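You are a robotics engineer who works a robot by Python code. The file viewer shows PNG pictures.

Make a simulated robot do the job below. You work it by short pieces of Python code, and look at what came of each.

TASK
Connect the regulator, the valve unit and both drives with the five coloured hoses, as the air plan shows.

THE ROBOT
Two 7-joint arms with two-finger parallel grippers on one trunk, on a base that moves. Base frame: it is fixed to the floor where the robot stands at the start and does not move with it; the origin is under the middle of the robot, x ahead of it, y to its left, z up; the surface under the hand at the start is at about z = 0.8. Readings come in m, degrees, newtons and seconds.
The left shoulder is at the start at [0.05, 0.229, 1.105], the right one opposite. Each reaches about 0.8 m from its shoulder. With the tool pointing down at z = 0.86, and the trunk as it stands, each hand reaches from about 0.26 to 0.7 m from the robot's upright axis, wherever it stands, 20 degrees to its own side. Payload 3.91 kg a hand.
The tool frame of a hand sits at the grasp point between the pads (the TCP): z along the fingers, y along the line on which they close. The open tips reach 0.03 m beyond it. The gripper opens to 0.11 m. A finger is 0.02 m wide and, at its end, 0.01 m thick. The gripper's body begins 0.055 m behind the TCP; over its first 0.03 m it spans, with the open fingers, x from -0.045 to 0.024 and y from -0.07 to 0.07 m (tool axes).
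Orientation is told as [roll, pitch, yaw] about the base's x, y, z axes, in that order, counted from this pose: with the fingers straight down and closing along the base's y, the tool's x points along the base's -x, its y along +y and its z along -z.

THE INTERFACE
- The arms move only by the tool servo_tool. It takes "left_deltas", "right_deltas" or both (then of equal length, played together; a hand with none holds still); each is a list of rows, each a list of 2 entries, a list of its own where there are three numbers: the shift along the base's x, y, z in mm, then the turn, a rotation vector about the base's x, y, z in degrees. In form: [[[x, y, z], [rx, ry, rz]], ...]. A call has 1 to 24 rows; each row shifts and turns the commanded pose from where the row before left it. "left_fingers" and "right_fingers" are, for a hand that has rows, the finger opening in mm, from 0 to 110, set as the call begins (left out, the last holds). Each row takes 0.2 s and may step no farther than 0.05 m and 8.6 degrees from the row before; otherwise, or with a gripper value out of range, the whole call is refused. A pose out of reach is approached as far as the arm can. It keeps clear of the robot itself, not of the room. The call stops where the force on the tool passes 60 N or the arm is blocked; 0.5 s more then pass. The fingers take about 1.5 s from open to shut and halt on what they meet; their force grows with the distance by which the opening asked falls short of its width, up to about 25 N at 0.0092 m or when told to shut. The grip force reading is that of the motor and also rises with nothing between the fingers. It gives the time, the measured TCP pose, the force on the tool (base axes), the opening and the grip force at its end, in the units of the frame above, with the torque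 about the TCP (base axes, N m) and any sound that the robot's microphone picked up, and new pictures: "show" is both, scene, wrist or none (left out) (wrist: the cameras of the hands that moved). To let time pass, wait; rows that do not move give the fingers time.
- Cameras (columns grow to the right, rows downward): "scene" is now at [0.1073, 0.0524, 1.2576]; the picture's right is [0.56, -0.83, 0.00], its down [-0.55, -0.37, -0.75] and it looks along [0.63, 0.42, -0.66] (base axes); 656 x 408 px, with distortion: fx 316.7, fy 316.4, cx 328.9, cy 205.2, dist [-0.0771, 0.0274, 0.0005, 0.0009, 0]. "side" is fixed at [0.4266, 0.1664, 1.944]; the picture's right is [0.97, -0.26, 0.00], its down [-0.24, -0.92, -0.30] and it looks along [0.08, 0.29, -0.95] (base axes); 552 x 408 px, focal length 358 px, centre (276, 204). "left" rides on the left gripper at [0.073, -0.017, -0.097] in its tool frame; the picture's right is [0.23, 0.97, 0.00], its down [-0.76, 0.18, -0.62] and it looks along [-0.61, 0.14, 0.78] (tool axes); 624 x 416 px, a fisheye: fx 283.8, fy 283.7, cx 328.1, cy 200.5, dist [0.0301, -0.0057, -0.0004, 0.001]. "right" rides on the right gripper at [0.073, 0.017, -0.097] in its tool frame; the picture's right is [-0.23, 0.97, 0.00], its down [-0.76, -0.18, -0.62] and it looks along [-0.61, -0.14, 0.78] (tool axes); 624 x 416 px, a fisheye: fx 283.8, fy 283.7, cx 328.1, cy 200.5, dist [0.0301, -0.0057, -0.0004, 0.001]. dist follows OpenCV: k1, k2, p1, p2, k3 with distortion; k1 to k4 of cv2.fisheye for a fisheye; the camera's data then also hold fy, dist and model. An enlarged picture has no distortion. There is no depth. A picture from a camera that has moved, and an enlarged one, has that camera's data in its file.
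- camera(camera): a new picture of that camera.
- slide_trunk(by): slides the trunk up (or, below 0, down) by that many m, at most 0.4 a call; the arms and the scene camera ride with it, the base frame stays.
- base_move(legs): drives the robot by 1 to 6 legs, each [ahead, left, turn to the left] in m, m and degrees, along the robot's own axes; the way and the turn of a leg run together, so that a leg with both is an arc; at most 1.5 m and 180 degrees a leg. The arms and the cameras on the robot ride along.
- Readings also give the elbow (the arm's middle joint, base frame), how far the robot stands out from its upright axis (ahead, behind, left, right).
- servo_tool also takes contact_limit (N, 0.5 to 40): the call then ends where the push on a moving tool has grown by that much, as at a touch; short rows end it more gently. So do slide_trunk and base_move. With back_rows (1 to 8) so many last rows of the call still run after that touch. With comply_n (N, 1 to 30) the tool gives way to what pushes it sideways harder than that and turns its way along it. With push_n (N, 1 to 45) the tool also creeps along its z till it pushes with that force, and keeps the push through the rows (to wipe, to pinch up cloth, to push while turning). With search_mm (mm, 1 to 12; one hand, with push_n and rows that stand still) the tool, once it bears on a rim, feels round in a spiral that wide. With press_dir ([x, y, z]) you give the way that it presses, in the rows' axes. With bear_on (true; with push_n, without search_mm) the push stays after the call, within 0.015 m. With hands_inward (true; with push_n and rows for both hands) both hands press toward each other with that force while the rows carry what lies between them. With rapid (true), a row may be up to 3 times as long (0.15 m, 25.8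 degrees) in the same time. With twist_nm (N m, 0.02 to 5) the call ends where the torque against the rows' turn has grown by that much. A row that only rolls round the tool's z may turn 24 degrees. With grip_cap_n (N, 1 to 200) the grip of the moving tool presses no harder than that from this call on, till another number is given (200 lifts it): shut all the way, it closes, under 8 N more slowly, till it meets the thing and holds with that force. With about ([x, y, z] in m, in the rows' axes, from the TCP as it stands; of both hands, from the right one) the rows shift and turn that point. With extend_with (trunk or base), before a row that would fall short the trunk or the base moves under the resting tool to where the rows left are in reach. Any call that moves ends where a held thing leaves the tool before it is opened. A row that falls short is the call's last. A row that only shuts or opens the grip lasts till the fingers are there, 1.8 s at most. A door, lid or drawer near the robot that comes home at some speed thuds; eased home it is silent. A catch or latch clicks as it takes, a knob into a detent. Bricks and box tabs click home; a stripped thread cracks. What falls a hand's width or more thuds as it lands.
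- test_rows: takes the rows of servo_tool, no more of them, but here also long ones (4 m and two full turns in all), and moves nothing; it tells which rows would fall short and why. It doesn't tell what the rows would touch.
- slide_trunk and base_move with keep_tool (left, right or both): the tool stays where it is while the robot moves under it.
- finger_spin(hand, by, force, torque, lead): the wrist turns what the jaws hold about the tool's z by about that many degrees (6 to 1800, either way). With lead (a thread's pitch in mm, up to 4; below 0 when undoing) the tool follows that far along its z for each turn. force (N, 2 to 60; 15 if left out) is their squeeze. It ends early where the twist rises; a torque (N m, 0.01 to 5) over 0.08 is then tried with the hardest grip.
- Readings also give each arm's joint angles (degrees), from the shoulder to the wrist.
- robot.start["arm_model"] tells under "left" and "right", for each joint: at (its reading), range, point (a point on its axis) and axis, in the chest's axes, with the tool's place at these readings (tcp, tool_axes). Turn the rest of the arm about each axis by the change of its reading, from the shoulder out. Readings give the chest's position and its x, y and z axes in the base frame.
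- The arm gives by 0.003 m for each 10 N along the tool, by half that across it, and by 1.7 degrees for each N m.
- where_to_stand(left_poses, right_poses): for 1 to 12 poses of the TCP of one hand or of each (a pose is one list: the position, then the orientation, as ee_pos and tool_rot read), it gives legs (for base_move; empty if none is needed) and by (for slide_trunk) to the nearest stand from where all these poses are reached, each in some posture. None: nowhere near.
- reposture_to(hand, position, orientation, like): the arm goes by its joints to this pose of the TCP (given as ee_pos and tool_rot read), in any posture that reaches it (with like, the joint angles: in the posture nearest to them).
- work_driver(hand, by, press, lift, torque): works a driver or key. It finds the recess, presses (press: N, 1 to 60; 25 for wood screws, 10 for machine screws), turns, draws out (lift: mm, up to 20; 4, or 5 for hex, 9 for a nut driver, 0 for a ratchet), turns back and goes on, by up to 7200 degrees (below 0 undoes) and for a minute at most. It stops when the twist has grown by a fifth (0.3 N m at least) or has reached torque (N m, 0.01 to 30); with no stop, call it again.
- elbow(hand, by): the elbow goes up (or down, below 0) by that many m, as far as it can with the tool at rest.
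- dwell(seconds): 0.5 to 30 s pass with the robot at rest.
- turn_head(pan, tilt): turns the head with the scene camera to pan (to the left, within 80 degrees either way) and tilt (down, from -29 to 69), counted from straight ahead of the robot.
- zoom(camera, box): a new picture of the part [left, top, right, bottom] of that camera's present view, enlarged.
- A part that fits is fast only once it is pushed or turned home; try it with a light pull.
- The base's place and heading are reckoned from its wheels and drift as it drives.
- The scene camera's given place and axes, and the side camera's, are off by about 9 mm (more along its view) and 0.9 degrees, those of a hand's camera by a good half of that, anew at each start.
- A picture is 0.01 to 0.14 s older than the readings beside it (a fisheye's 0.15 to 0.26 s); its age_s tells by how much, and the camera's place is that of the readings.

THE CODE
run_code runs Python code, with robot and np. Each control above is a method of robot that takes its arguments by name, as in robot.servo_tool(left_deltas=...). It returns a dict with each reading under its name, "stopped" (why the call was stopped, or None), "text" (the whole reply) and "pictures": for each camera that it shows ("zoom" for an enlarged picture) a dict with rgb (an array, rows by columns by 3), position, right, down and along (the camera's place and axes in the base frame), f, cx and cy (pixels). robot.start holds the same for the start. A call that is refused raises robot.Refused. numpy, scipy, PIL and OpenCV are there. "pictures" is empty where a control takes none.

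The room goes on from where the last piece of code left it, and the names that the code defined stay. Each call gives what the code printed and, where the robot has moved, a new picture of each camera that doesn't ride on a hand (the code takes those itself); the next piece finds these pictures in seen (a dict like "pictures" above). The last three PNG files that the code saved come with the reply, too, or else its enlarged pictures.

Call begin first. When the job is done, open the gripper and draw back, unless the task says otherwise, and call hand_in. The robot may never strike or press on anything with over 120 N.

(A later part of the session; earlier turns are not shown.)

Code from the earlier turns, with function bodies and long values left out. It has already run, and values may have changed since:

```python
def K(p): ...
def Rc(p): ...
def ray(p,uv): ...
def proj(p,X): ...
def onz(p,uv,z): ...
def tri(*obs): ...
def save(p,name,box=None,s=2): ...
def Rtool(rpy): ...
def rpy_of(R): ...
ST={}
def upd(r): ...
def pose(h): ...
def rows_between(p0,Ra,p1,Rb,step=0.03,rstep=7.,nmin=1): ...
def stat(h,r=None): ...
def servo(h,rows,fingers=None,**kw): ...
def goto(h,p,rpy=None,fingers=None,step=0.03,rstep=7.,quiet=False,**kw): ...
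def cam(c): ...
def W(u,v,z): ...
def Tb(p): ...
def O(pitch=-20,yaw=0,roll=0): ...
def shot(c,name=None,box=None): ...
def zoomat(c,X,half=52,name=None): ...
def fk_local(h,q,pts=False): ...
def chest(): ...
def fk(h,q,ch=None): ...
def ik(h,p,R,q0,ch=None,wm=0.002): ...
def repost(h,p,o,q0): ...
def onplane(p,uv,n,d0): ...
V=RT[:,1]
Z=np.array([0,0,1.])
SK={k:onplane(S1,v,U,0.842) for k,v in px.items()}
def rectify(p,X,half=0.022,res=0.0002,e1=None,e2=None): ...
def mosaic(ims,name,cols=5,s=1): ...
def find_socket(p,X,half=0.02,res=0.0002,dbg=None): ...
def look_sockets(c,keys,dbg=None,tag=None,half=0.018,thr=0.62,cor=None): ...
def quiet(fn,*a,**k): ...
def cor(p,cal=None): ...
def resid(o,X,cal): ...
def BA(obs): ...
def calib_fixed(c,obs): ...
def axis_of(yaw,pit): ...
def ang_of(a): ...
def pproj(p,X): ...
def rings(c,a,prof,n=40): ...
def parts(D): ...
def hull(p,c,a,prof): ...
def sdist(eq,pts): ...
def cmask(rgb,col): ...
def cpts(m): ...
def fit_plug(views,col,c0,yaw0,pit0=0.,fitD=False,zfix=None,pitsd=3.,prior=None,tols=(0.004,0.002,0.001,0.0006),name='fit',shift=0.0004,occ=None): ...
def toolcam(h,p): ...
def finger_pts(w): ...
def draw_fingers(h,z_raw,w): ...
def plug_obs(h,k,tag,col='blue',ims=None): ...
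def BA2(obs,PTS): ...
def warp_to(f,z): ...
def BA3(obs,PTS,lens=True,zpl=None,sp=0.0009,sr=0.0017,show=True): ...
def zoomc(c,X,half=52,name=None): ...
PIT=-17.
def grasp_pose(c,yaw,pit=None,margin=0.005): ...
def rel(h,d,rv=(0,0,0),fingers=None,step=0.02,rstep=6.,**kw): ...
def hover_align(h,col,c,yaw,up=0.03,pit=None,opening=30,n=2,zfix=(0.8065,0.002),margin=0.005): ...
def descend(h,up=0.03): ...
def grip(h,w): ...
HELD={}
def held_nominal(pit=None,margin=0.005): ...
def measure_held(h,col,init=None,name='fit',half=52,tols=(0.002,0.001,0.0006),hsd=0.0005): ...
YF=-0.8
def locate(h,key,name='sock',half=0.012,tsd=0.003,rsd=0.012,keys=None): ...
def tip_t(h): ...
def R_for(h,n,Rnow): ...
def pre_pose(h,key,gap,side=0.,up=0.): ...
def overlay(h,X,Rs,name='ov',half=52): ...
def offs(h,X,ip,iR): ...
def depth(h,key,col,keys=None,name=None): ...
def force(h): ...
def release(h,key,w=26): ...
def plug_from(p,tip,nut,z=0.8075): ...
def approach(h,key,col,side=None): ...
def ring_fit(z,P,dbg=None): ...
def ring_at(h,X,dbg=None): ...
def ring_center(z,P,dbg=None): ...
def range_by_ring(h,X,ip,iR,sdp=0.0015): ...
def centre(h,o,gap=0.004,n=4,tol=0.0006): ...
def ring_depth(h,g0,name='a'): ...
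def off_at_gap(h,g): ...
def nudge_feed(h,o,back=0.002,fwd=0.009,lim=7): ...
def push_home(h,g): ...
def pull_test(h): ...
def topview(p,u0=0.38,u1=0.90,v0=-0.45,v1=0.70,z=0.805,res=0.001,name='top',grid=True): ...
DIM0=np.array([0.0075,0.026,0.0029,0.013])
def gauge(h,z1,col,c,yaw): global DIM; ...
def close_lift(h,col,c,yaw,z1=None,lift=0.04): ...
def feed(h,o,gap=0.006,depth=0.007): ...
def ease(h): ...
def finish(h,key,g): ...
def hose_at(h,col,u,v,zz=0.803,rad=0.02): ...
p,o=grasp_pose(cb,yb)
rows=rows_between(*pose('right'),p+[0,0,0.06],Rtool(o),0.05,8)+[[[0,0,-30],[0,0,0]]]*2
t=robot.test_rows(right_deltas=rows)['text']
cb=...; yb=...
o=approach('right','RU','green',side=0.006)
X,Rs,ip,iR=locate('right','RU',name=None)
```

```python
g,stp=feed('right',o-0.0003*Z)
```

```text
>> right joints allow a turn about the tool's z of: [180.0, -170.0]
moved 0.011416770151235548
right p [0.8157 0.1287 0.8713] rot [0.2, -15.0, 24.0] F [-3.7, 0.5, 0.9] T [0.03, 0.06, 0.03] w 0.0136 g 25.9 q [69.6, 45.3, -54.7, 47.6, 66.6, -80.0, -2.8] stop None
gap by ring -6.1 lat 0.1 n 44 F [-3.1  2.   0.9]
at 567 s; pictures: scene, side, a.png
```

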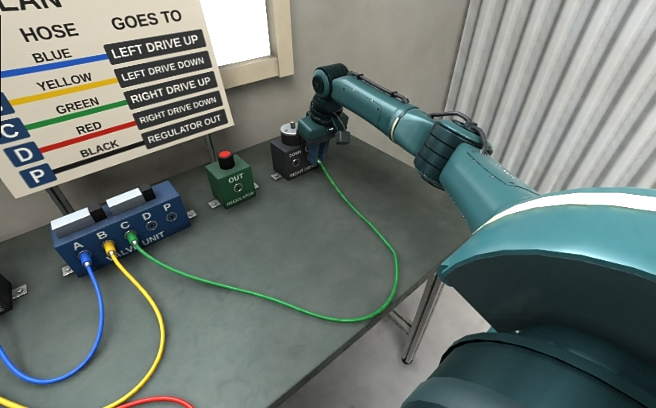

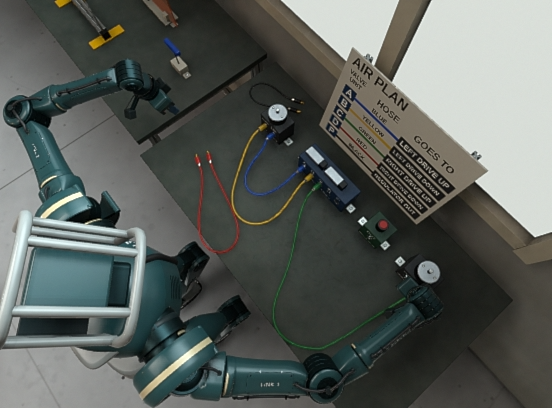

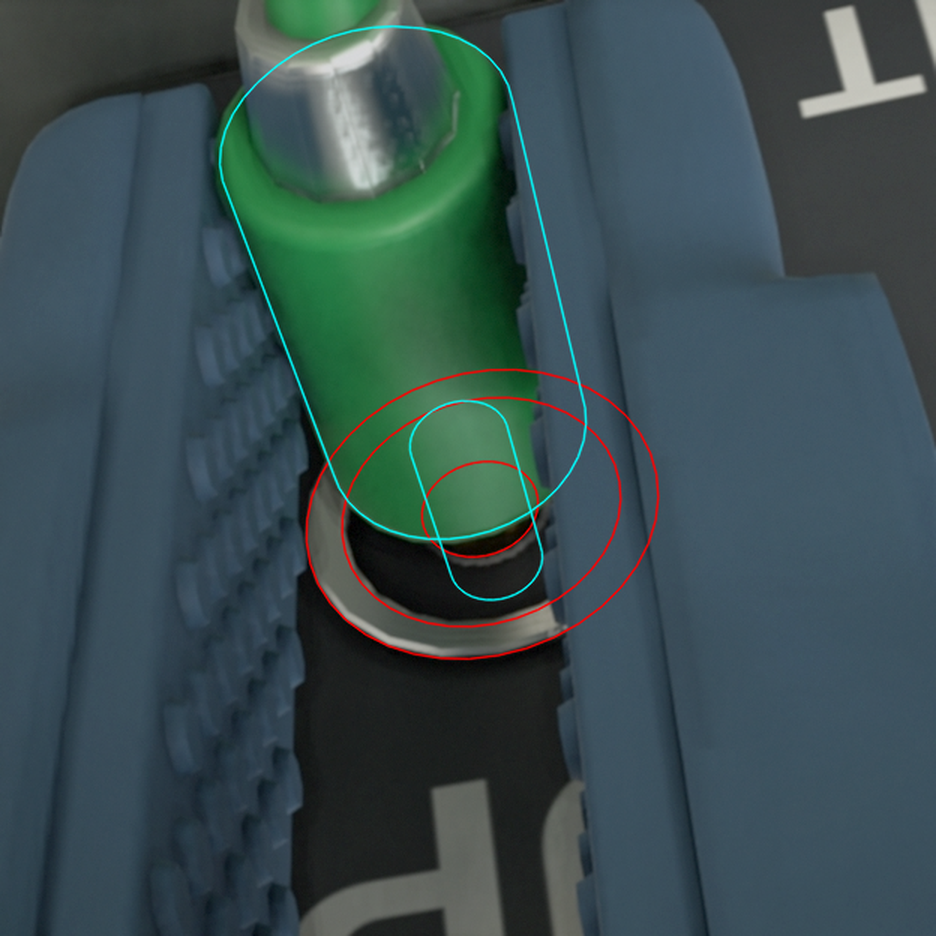

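```python
if finish('right','RU',g):
    quiet(goto,'right',W(0.58,-0.22,1.02),O(-17,0)); upd(robot.turn_head(pan=0,tilt=44))
    topview(cor(shot('scene')),0.36,0.9,-0.45,0.7,res=0.0008);
```

```text
ease [-3.6  1.   1.2] [-2.9  1.6  1.5]
>> right joints allow a turn about the tool's z of: [180.0, -160.0] | heard: snap
F [-14.838    2.7263   2.    ] p [ 0.8006 -0.2282  0.8712]
gap by ring -13.9 lat -0.0 n 30 F [-14.8   2.7   2. ]
pull [-13.9  -5.7   3.8]
gap by ring -14.0 lat -0.0 n 31 F [ 3.8  2.9 -1.1]
rest [-1.2393  2.7846  0.5   ]
>> right joints allow a turn about the tool's z of: [180.0, -170.0]
right p [0.7657 0.1071 0.926 ] rot [0.3, -15.0, 24.1] F [0.8, 0.1, -0.2] T [0.0, 0.01, -0.02] w 0.0255 g 0.1 q [67.6, 58.4, -52.7, 70.2, 71.2, -87.4, 6.4] stop None
at 583 s; pictures: scene, side, home.png, pull.png, top.png
```

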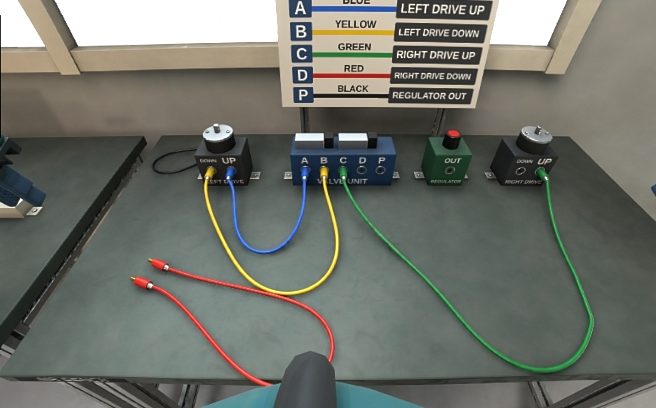

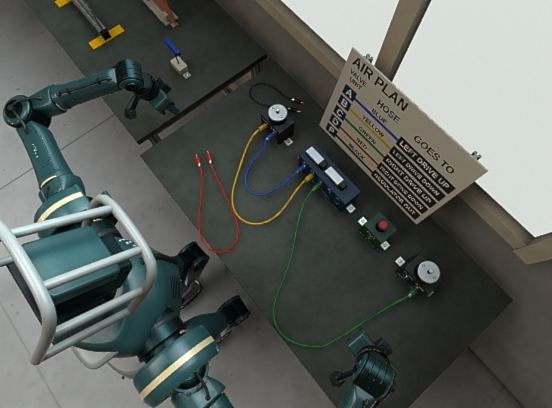

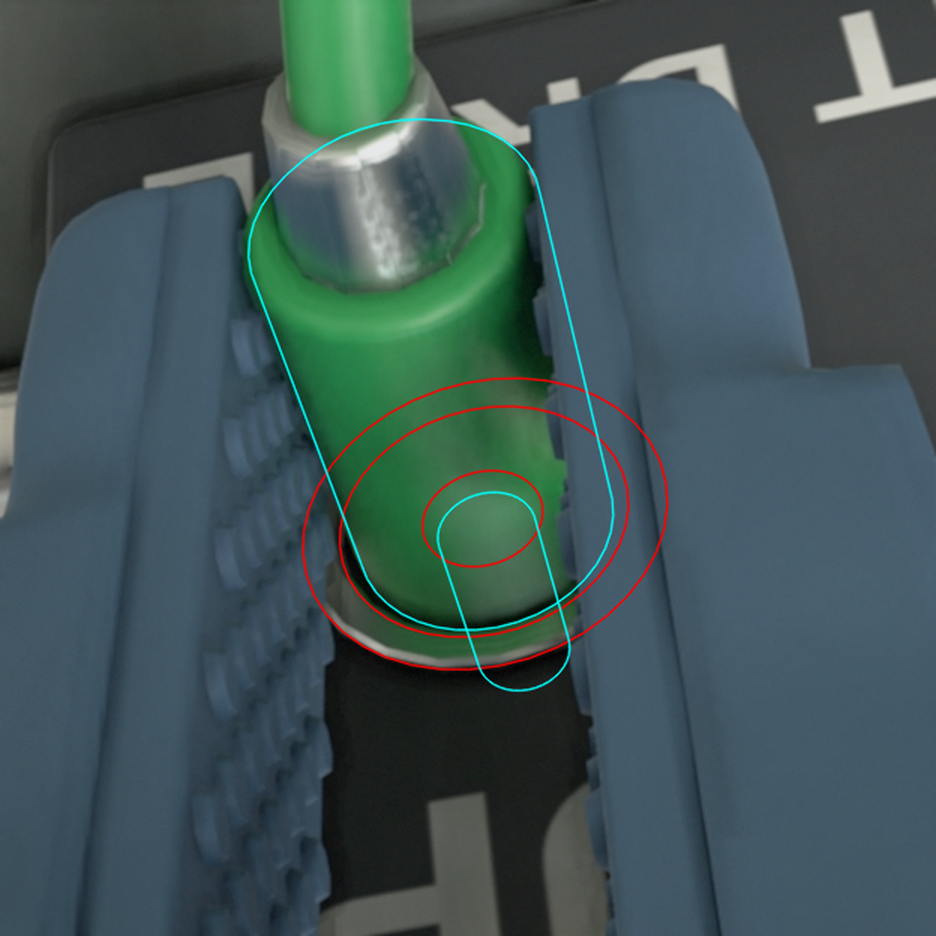

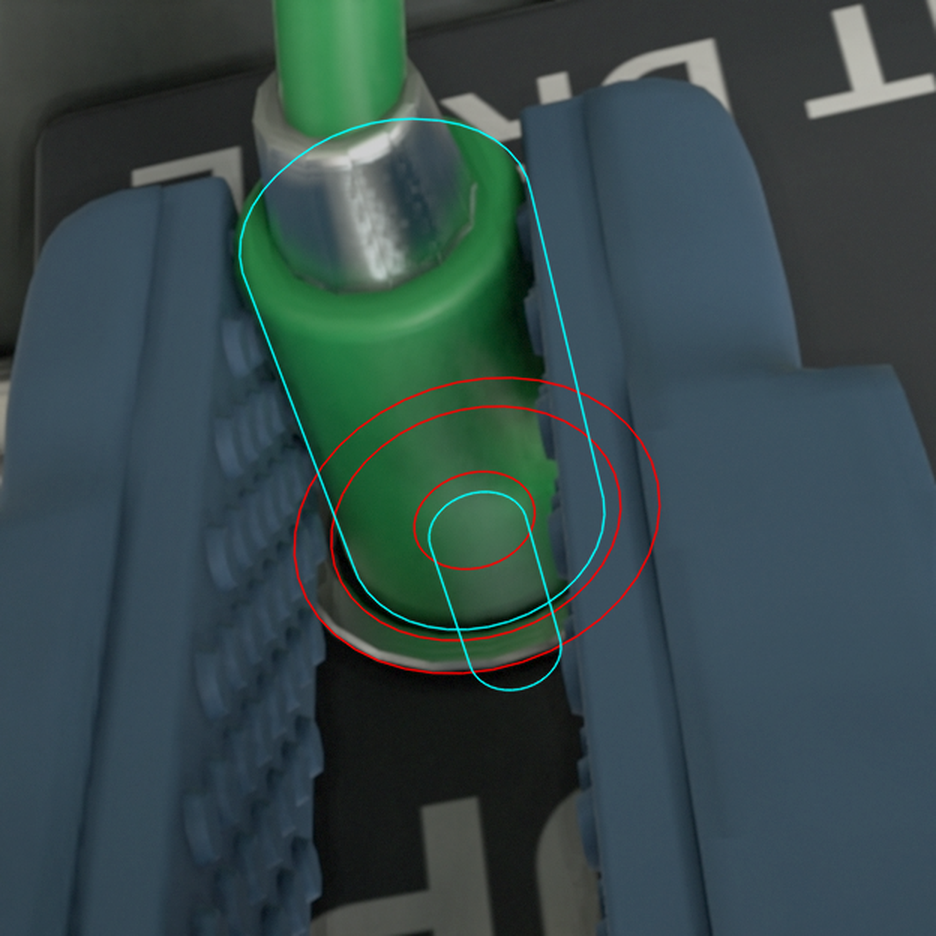

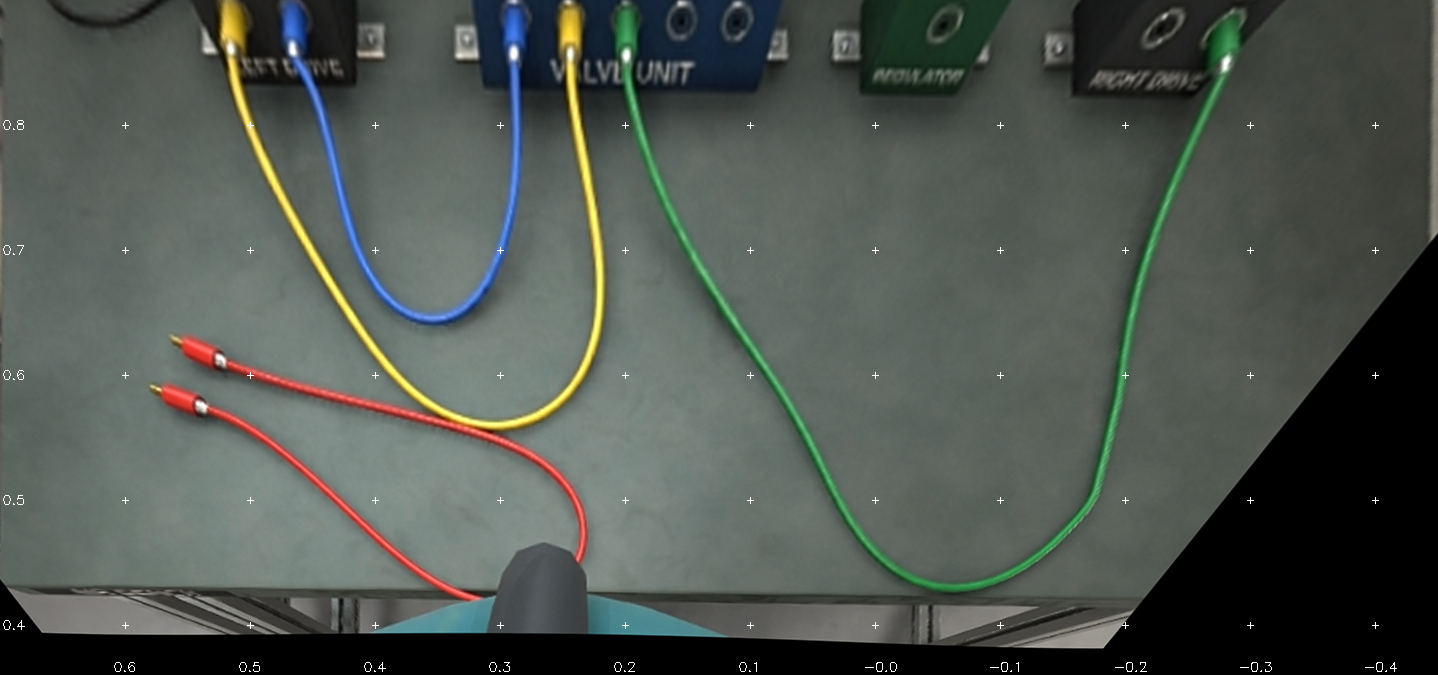

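```python
DIM=DIM0.copy(); cb=W(0.585,0.566,0.8075); yb=68.
p,o=grasp_pose(cb,yb)
quiet(goto,'left',p+[0,0,0.08],o,fingers=28)
cb,yb=hover_align('left','red',cb,yb,zfix=(0.8075,0.001),opening=28,n=3)
descend('left')
z1=zoomc('left',cb,62); save(z1,'a',s=1)
```

```text
>> left joints allow a turn about the tool's z of: [300.0, -40.0]
plug face [0.5833 0.5555 0.8086] yaw,pitch 69.4 1.4 D [ 7.5 26.   2.9 13. ] shifts [-0.  0.] n [(245, 58)]
corr [ -2.3076 -10.6931   1.3913] [ 0.2948 -0.0939  1.5212]
plug face [0.5822 0.5533 0.8101] yaw,pitch 69.8 1.3 D [ 7.5 26.   2.9 13. ] shifts [-0.  0.] n [(228, 53)]
corr [-0.1921 -1.9285 -2.0452] [ 0.2803 -0.1062  0.5981]
plug face [0.5823 0.5569 0.8084] yaw,pitch 69.4 1.0 D [ 7.5 26.   2.9 13. ] shifts [-0.  0.] n [(218, 49)]
corr [0.5935 2.4268 1.5359] [-0.3896  0.1441 -0.2546]
left p [0.2929 0.728  0.8631] rot [0.0, -16.7, 94.7] F [-0.1, -0.2, 0.8] T [0.0, 0.02, 0.02] w 0.0274 g 0.1 q [91.7, 60.9, -104.3, 122.8, 71.5, -90.4, 133.8] stop None
touch 0.8309 [-0.5, 1.0, 0.0]
left p [0.2943 0.7287 0.8321] rot [0.2, -16.7, 94.6] F [-0.4, 0.3, -1.0] T [-0.01, 0.01, 0.04] w 0.0274 g 0.1 q [87.7, 59.8, -105.8, 121.1, 67.4, -87.2, 134.7] stop None
at 593 s; pictures: scene, side, fit.png, a.png
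```

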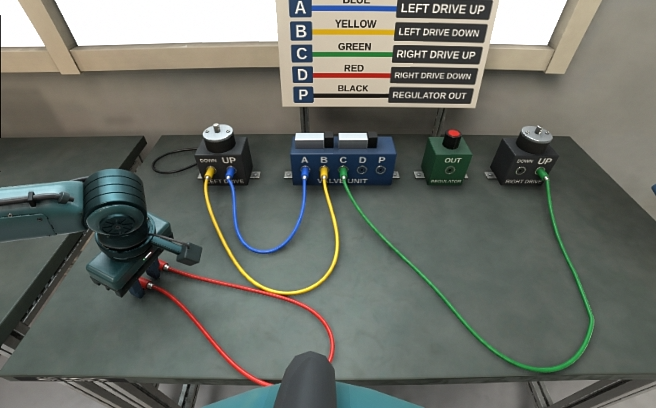

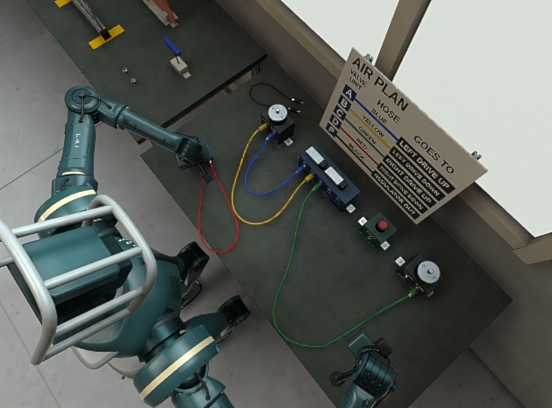

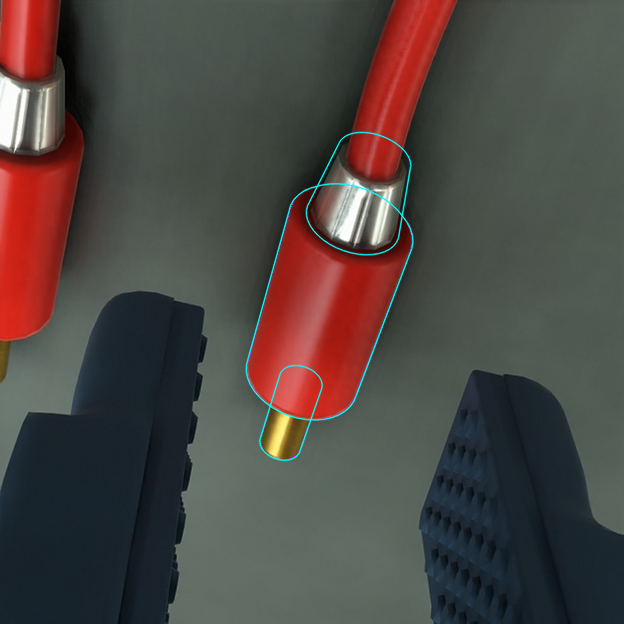

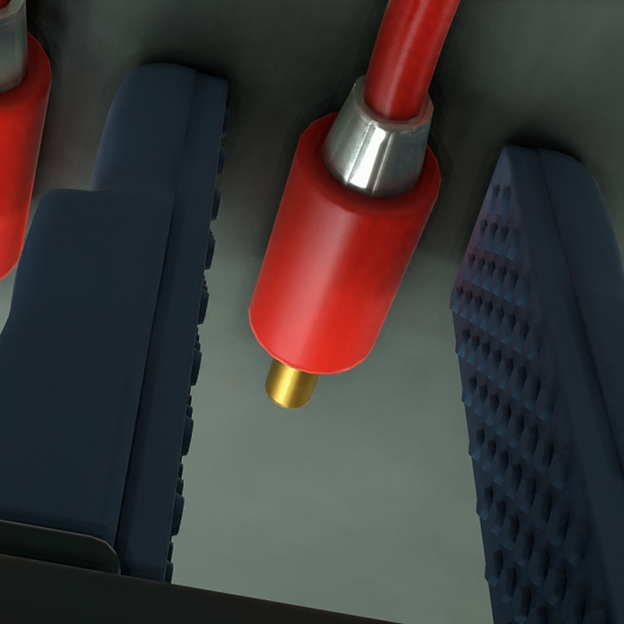

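```python
close_lift('left','red',cb,yb,z1,lift=0.04)
wp=[(W(0.59,0.51,1.0),O(-35,35)),(W(0.62,0.46,1.15),O(-60,-10)),(W(0.62,0.42,1.35),O(-90,-45)),(W(0.58,0.38,1.55),O(-100,-55))]
q=np.array(ST['left_joint angles'])
for p,o in wp:
    q,e,er,m=ik('left',p,Rtool(o),q); print(q.round(0),e,er,m,Tb(fk('left',q)[2][3]))
p0,Ra=pose('left'); rows=[]
for p,o in wp: rows+=rows_between(p0,Ra,p,Rtool(o),0.06,12); p0,Ra=p,Rtool(o)
t=robot.test_rows(left_deltas=rows)['text']; print(len(rows),t)
if 'every row' in t:
    goto('left',*wp[0],step=0.012,rstep=4); goto('left',*wp[1],step=0.012,rstep=4)
```

```text
plug face [0.5825 0.5572 0.8092] yaw,pitch 69.3 1.4 D [ 7.5 26.   2.9 13. ] shifts [-0.  0.] n [(242, 44)]
scale 1.008 in tool [-16.46     0.3304  30.083 ] [-0.9645 -0.0059  0.2638]
w 0.0138
>> left joints allow a turn about the tool's z of: [310.0, -40.0]
left p [0.294  0.7281 0.8724] rot [0.2, -16.7, 94.6] F [0.2, 0.7, 0.6] T [0.0, -0.01, 0.04] w 0.0138 g 25.0 q [91.6, 61.2, -102.1, 123.1, 72.5, -92.1, 133.1] stop None
held face [-16.0843  -0.5145  30.696 ] axis [-0.9592  0.016   0.282 ] tip [-28.6523  -0.3045  34.3912] yaw,pitch 70.5 0.3
[ 115.   59. -106.  135.   70.  -97.  109.] 2.1184301742655275e-05 0.005215033505233538 9.373745456343926 [0.4005 0.7304 1.1757]
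[107.  68. -73. 136.  66. -77.  62.] 2.0564103567616243e-05 0.0047175924521432756 7.538925248464722 [0.3621 0.7571 1.1494]
[ 90.  59. -35. 116.  87. -53.  22.] 3.692735430469763e-06 0.00030136754255636526 28.338570027120255 [0.4083 0.7343 1.1219]
[115.  33. -31.  84.  89. -64.  16.] 1.3958242338938071e-06 0.000903301314813632 50.94689845695733 [0.4704 0.6339 1.2337]
17 every row is in reach
>> left joints allow a turn about the tool's z of: [280.0, -70.0]
left p [0.3196 0.7115 1.0013] rot [-0.3, -35.1, 60.0] F [0.3, -1.0, -0.2] T [0.03, 0.01, 0.02] w 0.0138 g 24.5 q [105.9, 59.5, -96.1, 134.6, 67.7, -101.1, 106.8] stop None
>> left joints allow a turn about the tool's z of: [240.0, -110.0]
left p [0.3657 0.6799 1.1492] rot [0.2, -60.3, 14.8] F [-0.7, 0.0, -1.0] T [-0.03, 0.01, 0.02] w 0.0138 g 25.4 q [117.8, 69.3, -85.8, 136.7, 66.2, -73.1, 63.7] stop None
at 601 s; pictures: scene, side, pre.png, held.png
```

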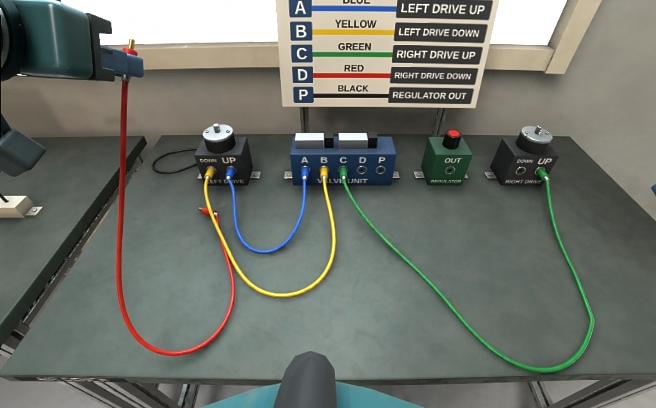

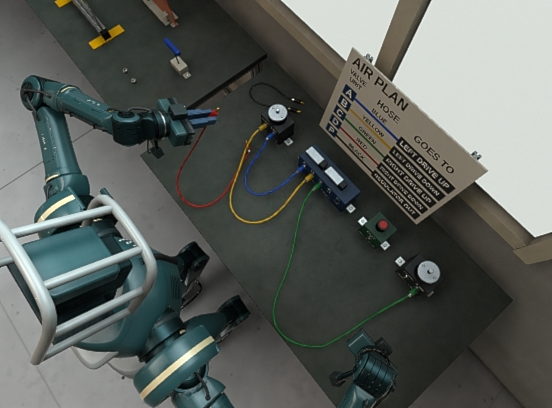

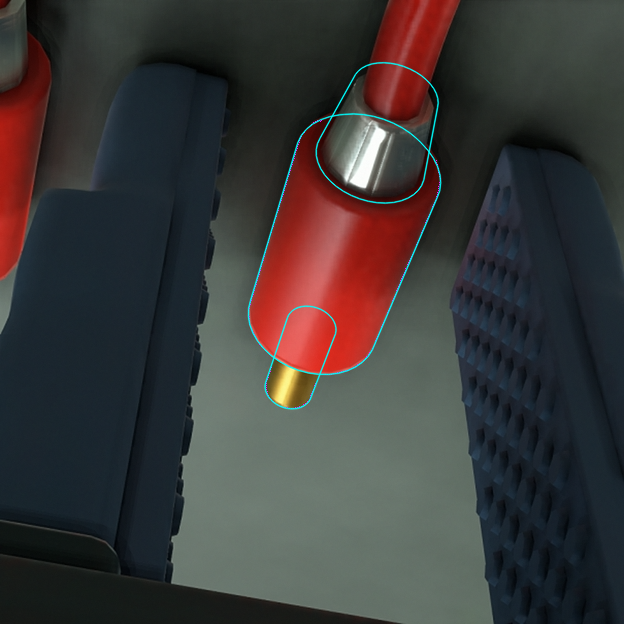

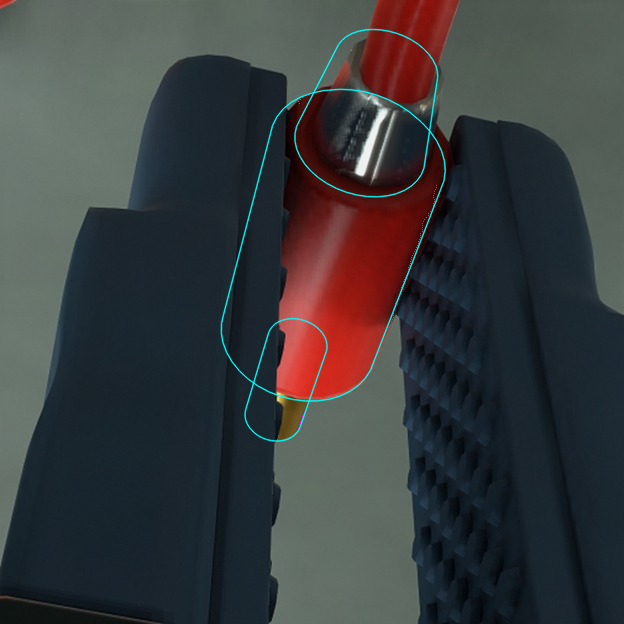

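```python
goto('left',W(0.57,0.53,1.35),O(-85,-30),step=0.012,rstep=4,contact_limit=4)
save(shot('scene'),'a',box=(0,100,400,408),s=2)
goto('left',W(0.55,0.53,1.50),O(-97,-40),step=0.012,rstep=4,contact_limit=4)
```

```text
>> left joints allow a turn about the tool's z of: [190.0, -150.0]
left p [0.2967 0.7197 1.3505] rot [2.1, -84.9, -7.3] F [0.3, -0.1, -0.7] T [-0.01, 0.01, 0.0] w 0.0138 g 25.4 q [124.0, 82.3, -65.9, 118.2, 100.2, -55.2, 21.3] stop None
>> left joints allow a turn about the tool's z of: [180.0, -160.0]
left p [0.2732 0.7154 1.4992] rot [-179.9, -83.4, 165.0] F [0.0, -0.1, -0.5] T [0.02, -0.01, -0.01] w 0.0138 g 24.5 q [135.1, 67.6, -63.3, 93.8, 111.5, -57.1, 10.6] stop None
at 617 s; pictures: scene, side, a.png
```

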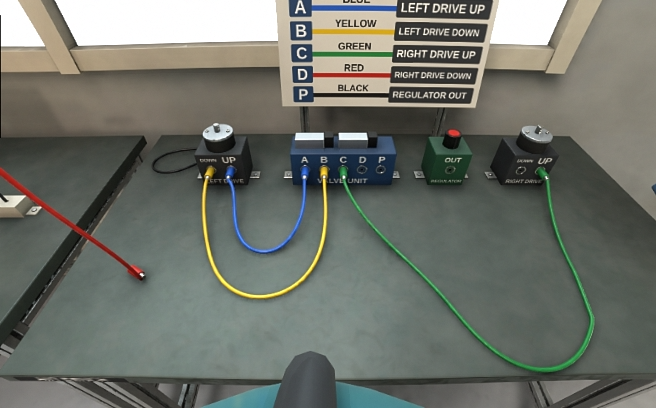

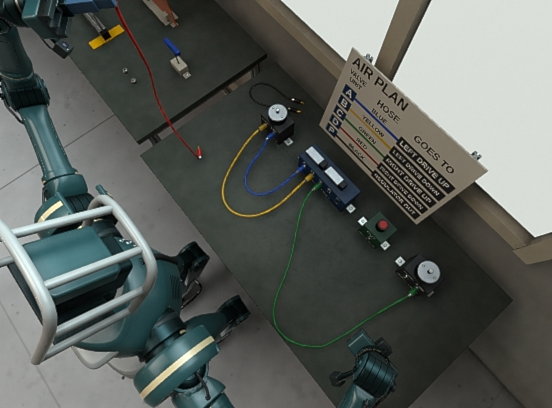

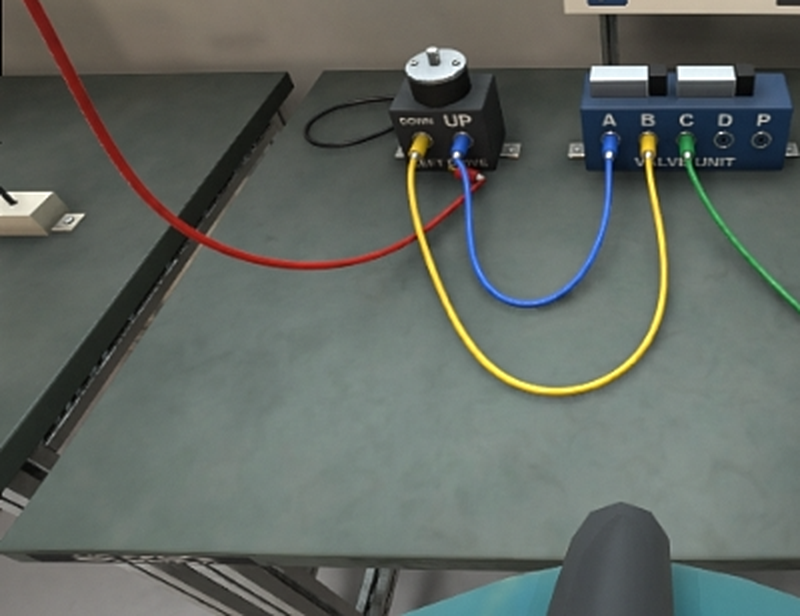

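```python
goto('left',W(0.56,0.52,1.60),O(-100,-45),step=0.01,rstep=4)
upd(robot.turn_head(pan=25,tilt=42)); upd(robot.dwell(seconds=2))
f=shot('scene'); m=cmask(f['rgb'],'red'); m[:150]=0; ys,xs=np.nonzero(m); i=np.argmax(ys); print(xs[i],ys[i])
z=shot('scene',None,[xs[i]-50,ys[i]-50,xs[i]+50,ys[i]+15]); save(z,'a',s=1.3)
z=shot('side',None,[130,80,240,190]); save(z,'b',s=1.5)
```

```text
>> left joints allow a turn about the tool's z of: [170.0, -180.0]
left p [0.2874 0.707  1.5996] rot [-178.2, -79.8, 158.3] F [-0.2, -0.4, -0.7] T [-0.01, 0.02, 0.03] w 0.0138 g 25.4 q [141.0, 49.9, -60.8, 67.6, 113.6, -62.5, 2.2] stop None
266 239
at 629 s; pictures: scene, side, a.png, b.png
```

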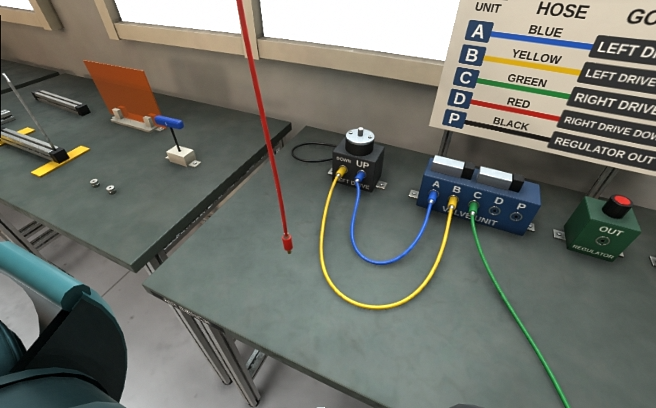

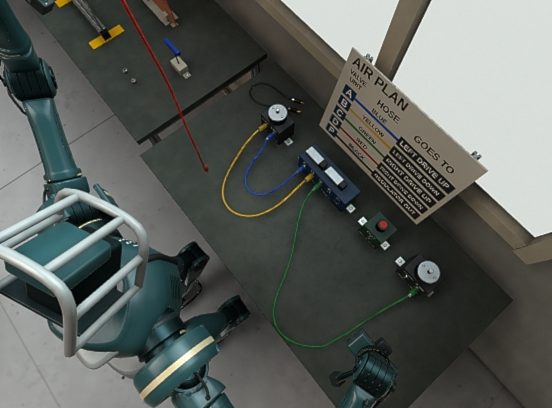

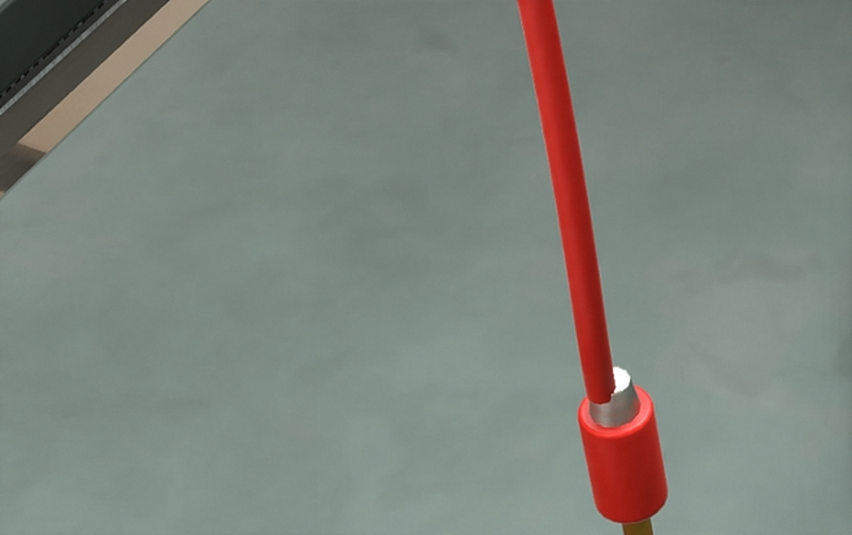

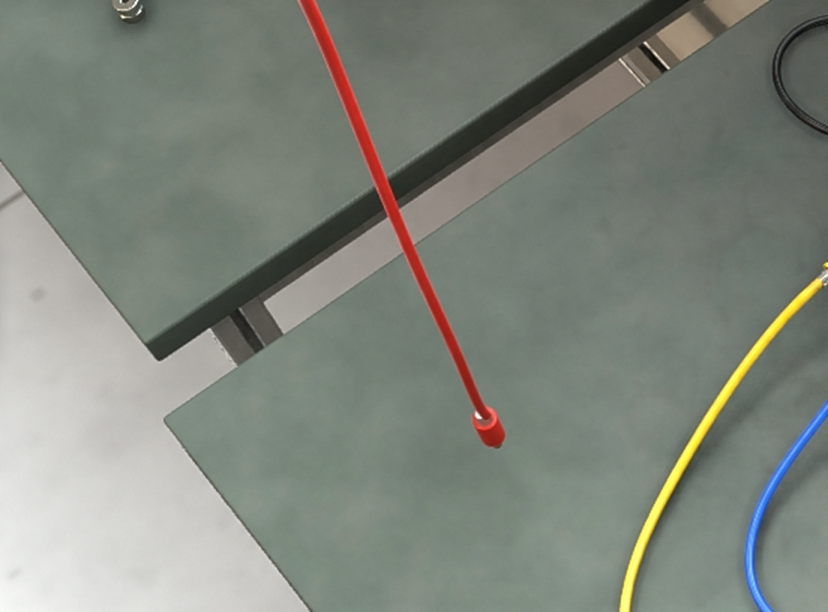

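```python
sc=cor(shot('scene')); tp,tR=pose('left'); nut=tp+tR@(HELD['left'][0]-0.034*HELD['left'][1]); print('held nut',Tb(nut))
print('free tip',Tb(onplane(sc,(290,254),V,Tb(nut)[1])))
c0,Rch=chest(); q0=np.array(ST['left_joint angles'])
for dz in(0,0.12):
  for (u,v,hd) in((0.64,-0.05,-60),(0.64,-0.10,-65),(0.66,-0.12,-60)):
    q,e,er,m=ik('left',W(u,v,1.55),Rtool(O(-100,hd)),q0,ch=(c0+[0,0,dz]-0.16*V,Rch)); print(dz,u,v,hd,q.round(0),round(e,3),round(er,1),round(m))
quiet(goto,'right',W(0.55,-0.22,1.02),O(-17,0))
r=upd(robot.slide_trunk(by=0.12)); print(r['stopped'],ST['chest position'])
quiet(goto,'left',W(0.57,0.45,1.62),O(-100,-55),step=0.008)
r=upd(robot.base_move(legs=[[0,-0.16,0]])); print(r['stopped'],ST['robot x, y, heading'],Tb(ST['chest position']))
upd(robot.turn_head(pan=0,tilt=48))
```

```text
held nut [0.5749 0.5019 1.587 ]
free tip [0.6107 0.5019 0.7869]
0 0.64 -0.05 -60 [127.   2. -56.  57.  85. -38.  18.] 0.0 0.0 25
0 0.64 -0.1 -65 [129.  -7. -57.  44.  98. -34.   4.] 0.0 0.0 16
0 0.66 -0.12 -60 [132. -13. -61.  33.  98. -32.   3.] 0.0 0.0 10
0.12 0.64 -0.05 -60 [113.  12. -62.  86.  59. -33.  45.] 0.0 0.0 35
0.12 0.64 -0.1 -65 [116.   5. -67.  77.  67. -25.  40.] 0.0 0.0 28
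0.12 0.66 -0.12 -60 [118.   1. -71.  71.  59. -25.  48.] 0.0 0.0 24
None [0.058, 0.3022, 1.2251]
None [0.1254, 0.1592, 24.5] [0.1814 0.0899 1.2262]
at 645 s; pictures: scene, side
```

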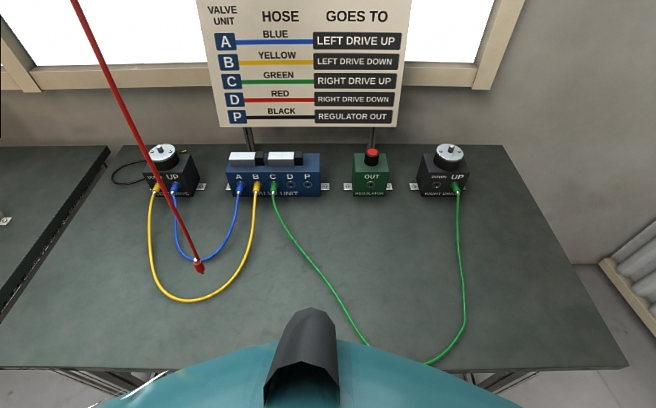

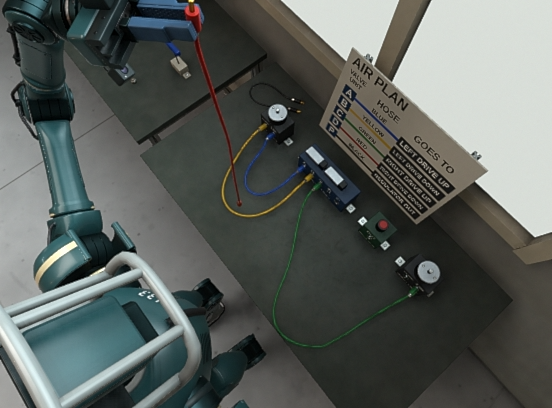

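```python
out=look_sockets('scene',['D','P','OUT','RD'],None,cor=cor,half=0.018,thr=0.5)
for k,o_ in out.items(): print(k,(Tb(o_['P']-SK[k])*1000).round(1))
sc=cor(shot('scene')); sd_=shot('side'); X,e=tri((sc,(201,272)),(sd_,(240,207))); print('tip',Tb(X),e,'hand',Tb(pose('left')[0]))
goto('left',W(0.63,-0.08,1.62),O(-100,-62),step=0.008)
upd(robot.dwell(seconds=3))
```

```text
D [ 0.  -0.5  3.4]
P [-0.  -1.1  3.3]
OUT [-0.  -0.3  3. ]
RD [-0.  -2.1  2.5]
tip [0.5799 0.3029 0.872 ] [0.0066 0.0066] hand [0.5683 0.2895 1.6223]
>> left joints allow a turn about the tool's z of: [200.0, -190.0]
>> left joints allow a turn about the tool's z of: [200.0, -140.0]
left p [0.6033 0.1937 1.6238] rot [-178.3, -79.9, 141.0] F [-0.3, 0.4, -0.8] T [-0.04, 0.0, 0.0] w 0.0138 g 24.8 q [132.2, 6.8, -78.1, 67.4, 89.5, -21.8, 33.1] stop None
at 664 s; pictures: scene, side, 1277_zoom.png, 1278_zoom.png, 1279_zoom.png
```

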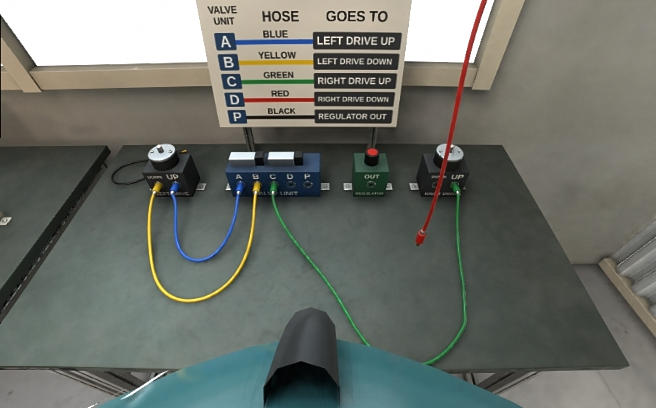

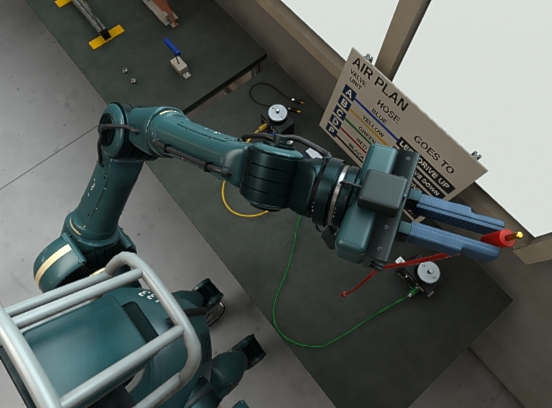

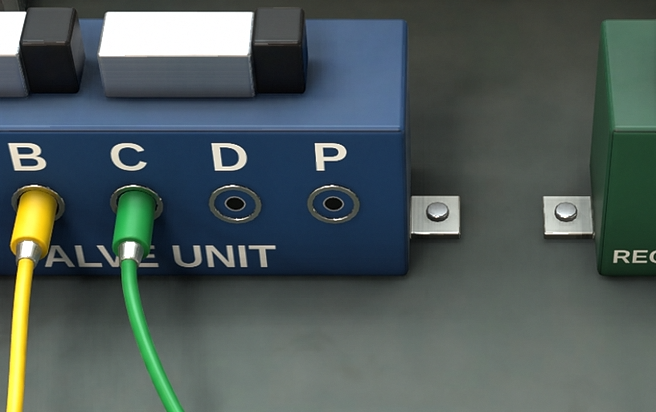

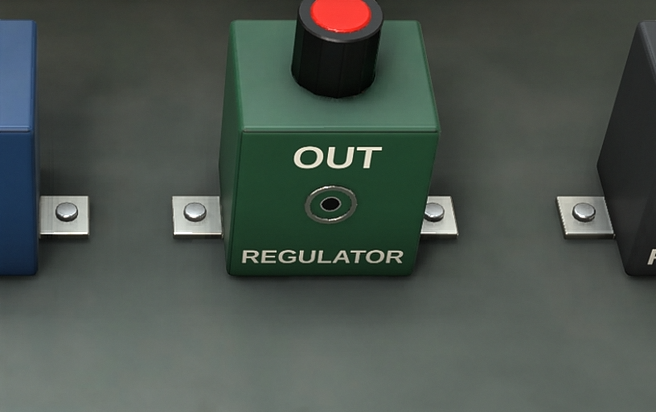

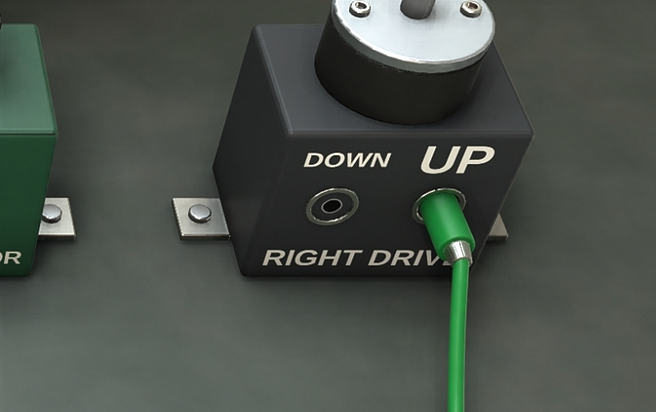

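```python
quiet(goto,'left',W(0.63,-0.08,1.548),O(-100,-62),step=0.005)
quiet(goto,'left',W(0.565,-0.02,1.51),O(-100,-62),step=0.005)
goto('left',W(0.555,0.03,1.42),O(-100,-62),step=0.006)
topview(cor(shot('scene')),0.36,0.9,-0.45,0.45,res=0.0008);
```

```text
>> left joints allow a turn about the tool's z of: [360.0, -160.0]
left p [0.4896 0.2606 1.4211] rot [179.7, -80.0, 143.2] F [1.4, -0.1, -0.2] T [-0.03, 0.0, 0.01] w 0.0138 g 25.1 q [105.9, 36.3, -70.1, 126.9, 32.1, -34.8, 78.8] stop None
at 679 s; pictures: scene, side, top.png
```

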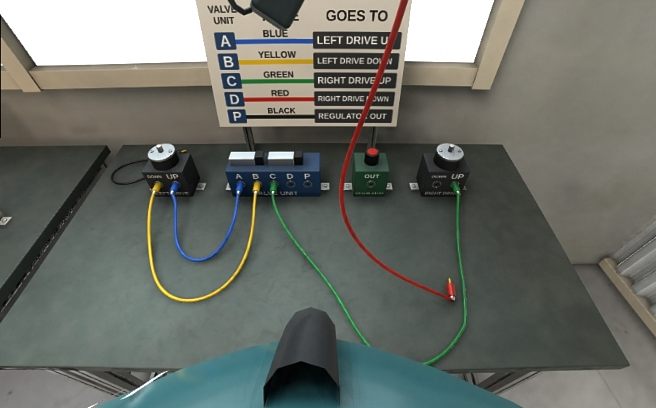

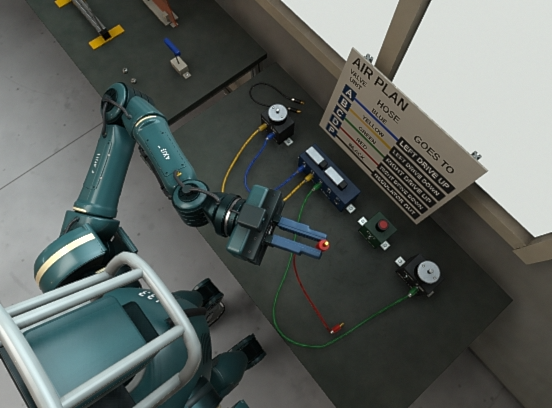

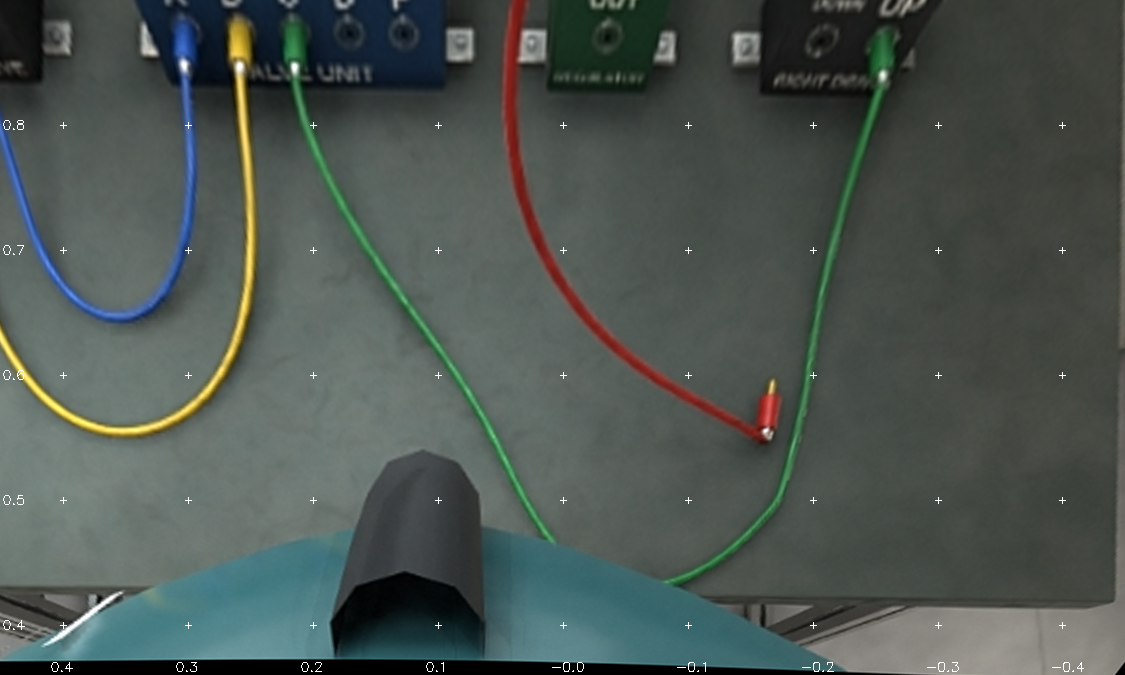

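```python
goto('left',W(0.60,0.20,1.44),O(-100,-70),step=0.006)
topview(cor(shot('scene')),0.36,0.9,-0.45,0.45,res=0.0008);
```

```text
>> left joints allow a turn about the tool's z of: [360.0, -120.0]
>> left joints allow a turn about the tool's z of: [350.0, -100.0]
left p [0.459  0.4348 1.4388] rot [-179.6, -79.8, 135.3] F [-0.6, -1.2, -1.1] T [0.01, 0.01, -0.01] w 0.0138 g 24.8 q [150.4, 62.8, -125.6, 116.4, 39.7, 21.6, 84.5] stop None
at 687 s; pictures: scene, side, top.png
```

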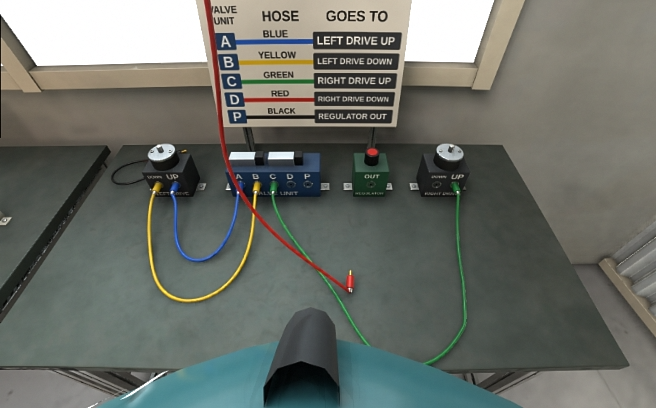

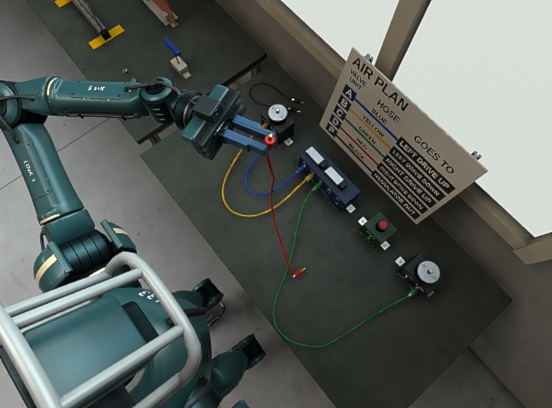

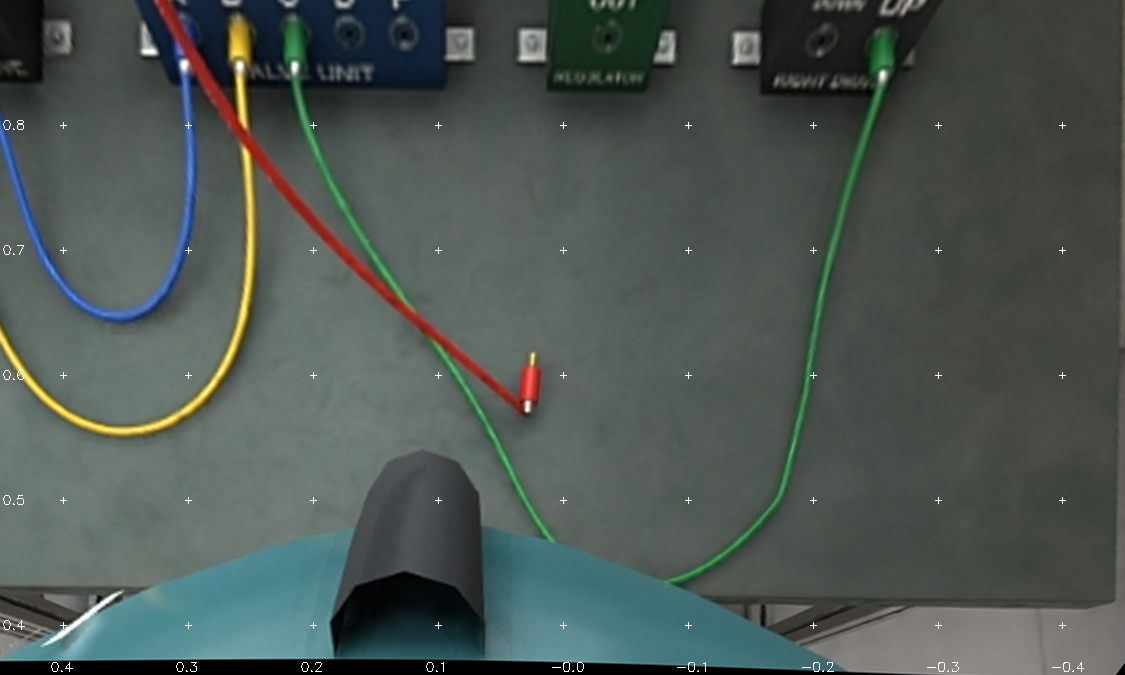

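```python
p=W(0.60,0.33,1.34); o=O(-90,-45)
q,e,er,m=ik('left',p,Rtool(o),np.array([95,60,-50,125,70,-55,50.])); print(q.round(0),e,er,m)
r=upd(robot.reposture_to(hand='left',position=p.tolist(),orientation=o,like=q.tolist())); stat('left')
r=upd(robot.slide_trunk(by=-0.12)); print(r['stopped'],Tb(pose('left')[0]),Tb(pose('right')[0]))
goto('left',W(0.58,0.42,1.22),O(-75,-50),step=0.008,rstep=4)
upd(robot.turn_head(pan=0,tilt=44))
topview(cor(shot('scene')),0.36,0.9,-0.45,0.45,res=0.0008);
```

```text
[ 94.  93. -68. 129. 124. -21. -16.] 1.3497519983554824e-05 0.004368846386208055 15.017027343677029
Traceback (most recent call last):
  File "code98", line 4, in <module>
    r=upd(robot.reposture_to(hand='left',position=p.tolist(),orientation=o,like=q.tolist())); stat('left')
          ~~~~~~~~~~~~~~~~~~^^^^^^^^^^^^^^^^^^^^^^^^^^^^^^^^^^^^^^^^^^^^^^^^^^^^^^^^^^^^^^^
Refused: it found no way there; nothing moved
at 687 s; pictures: scene, side
```

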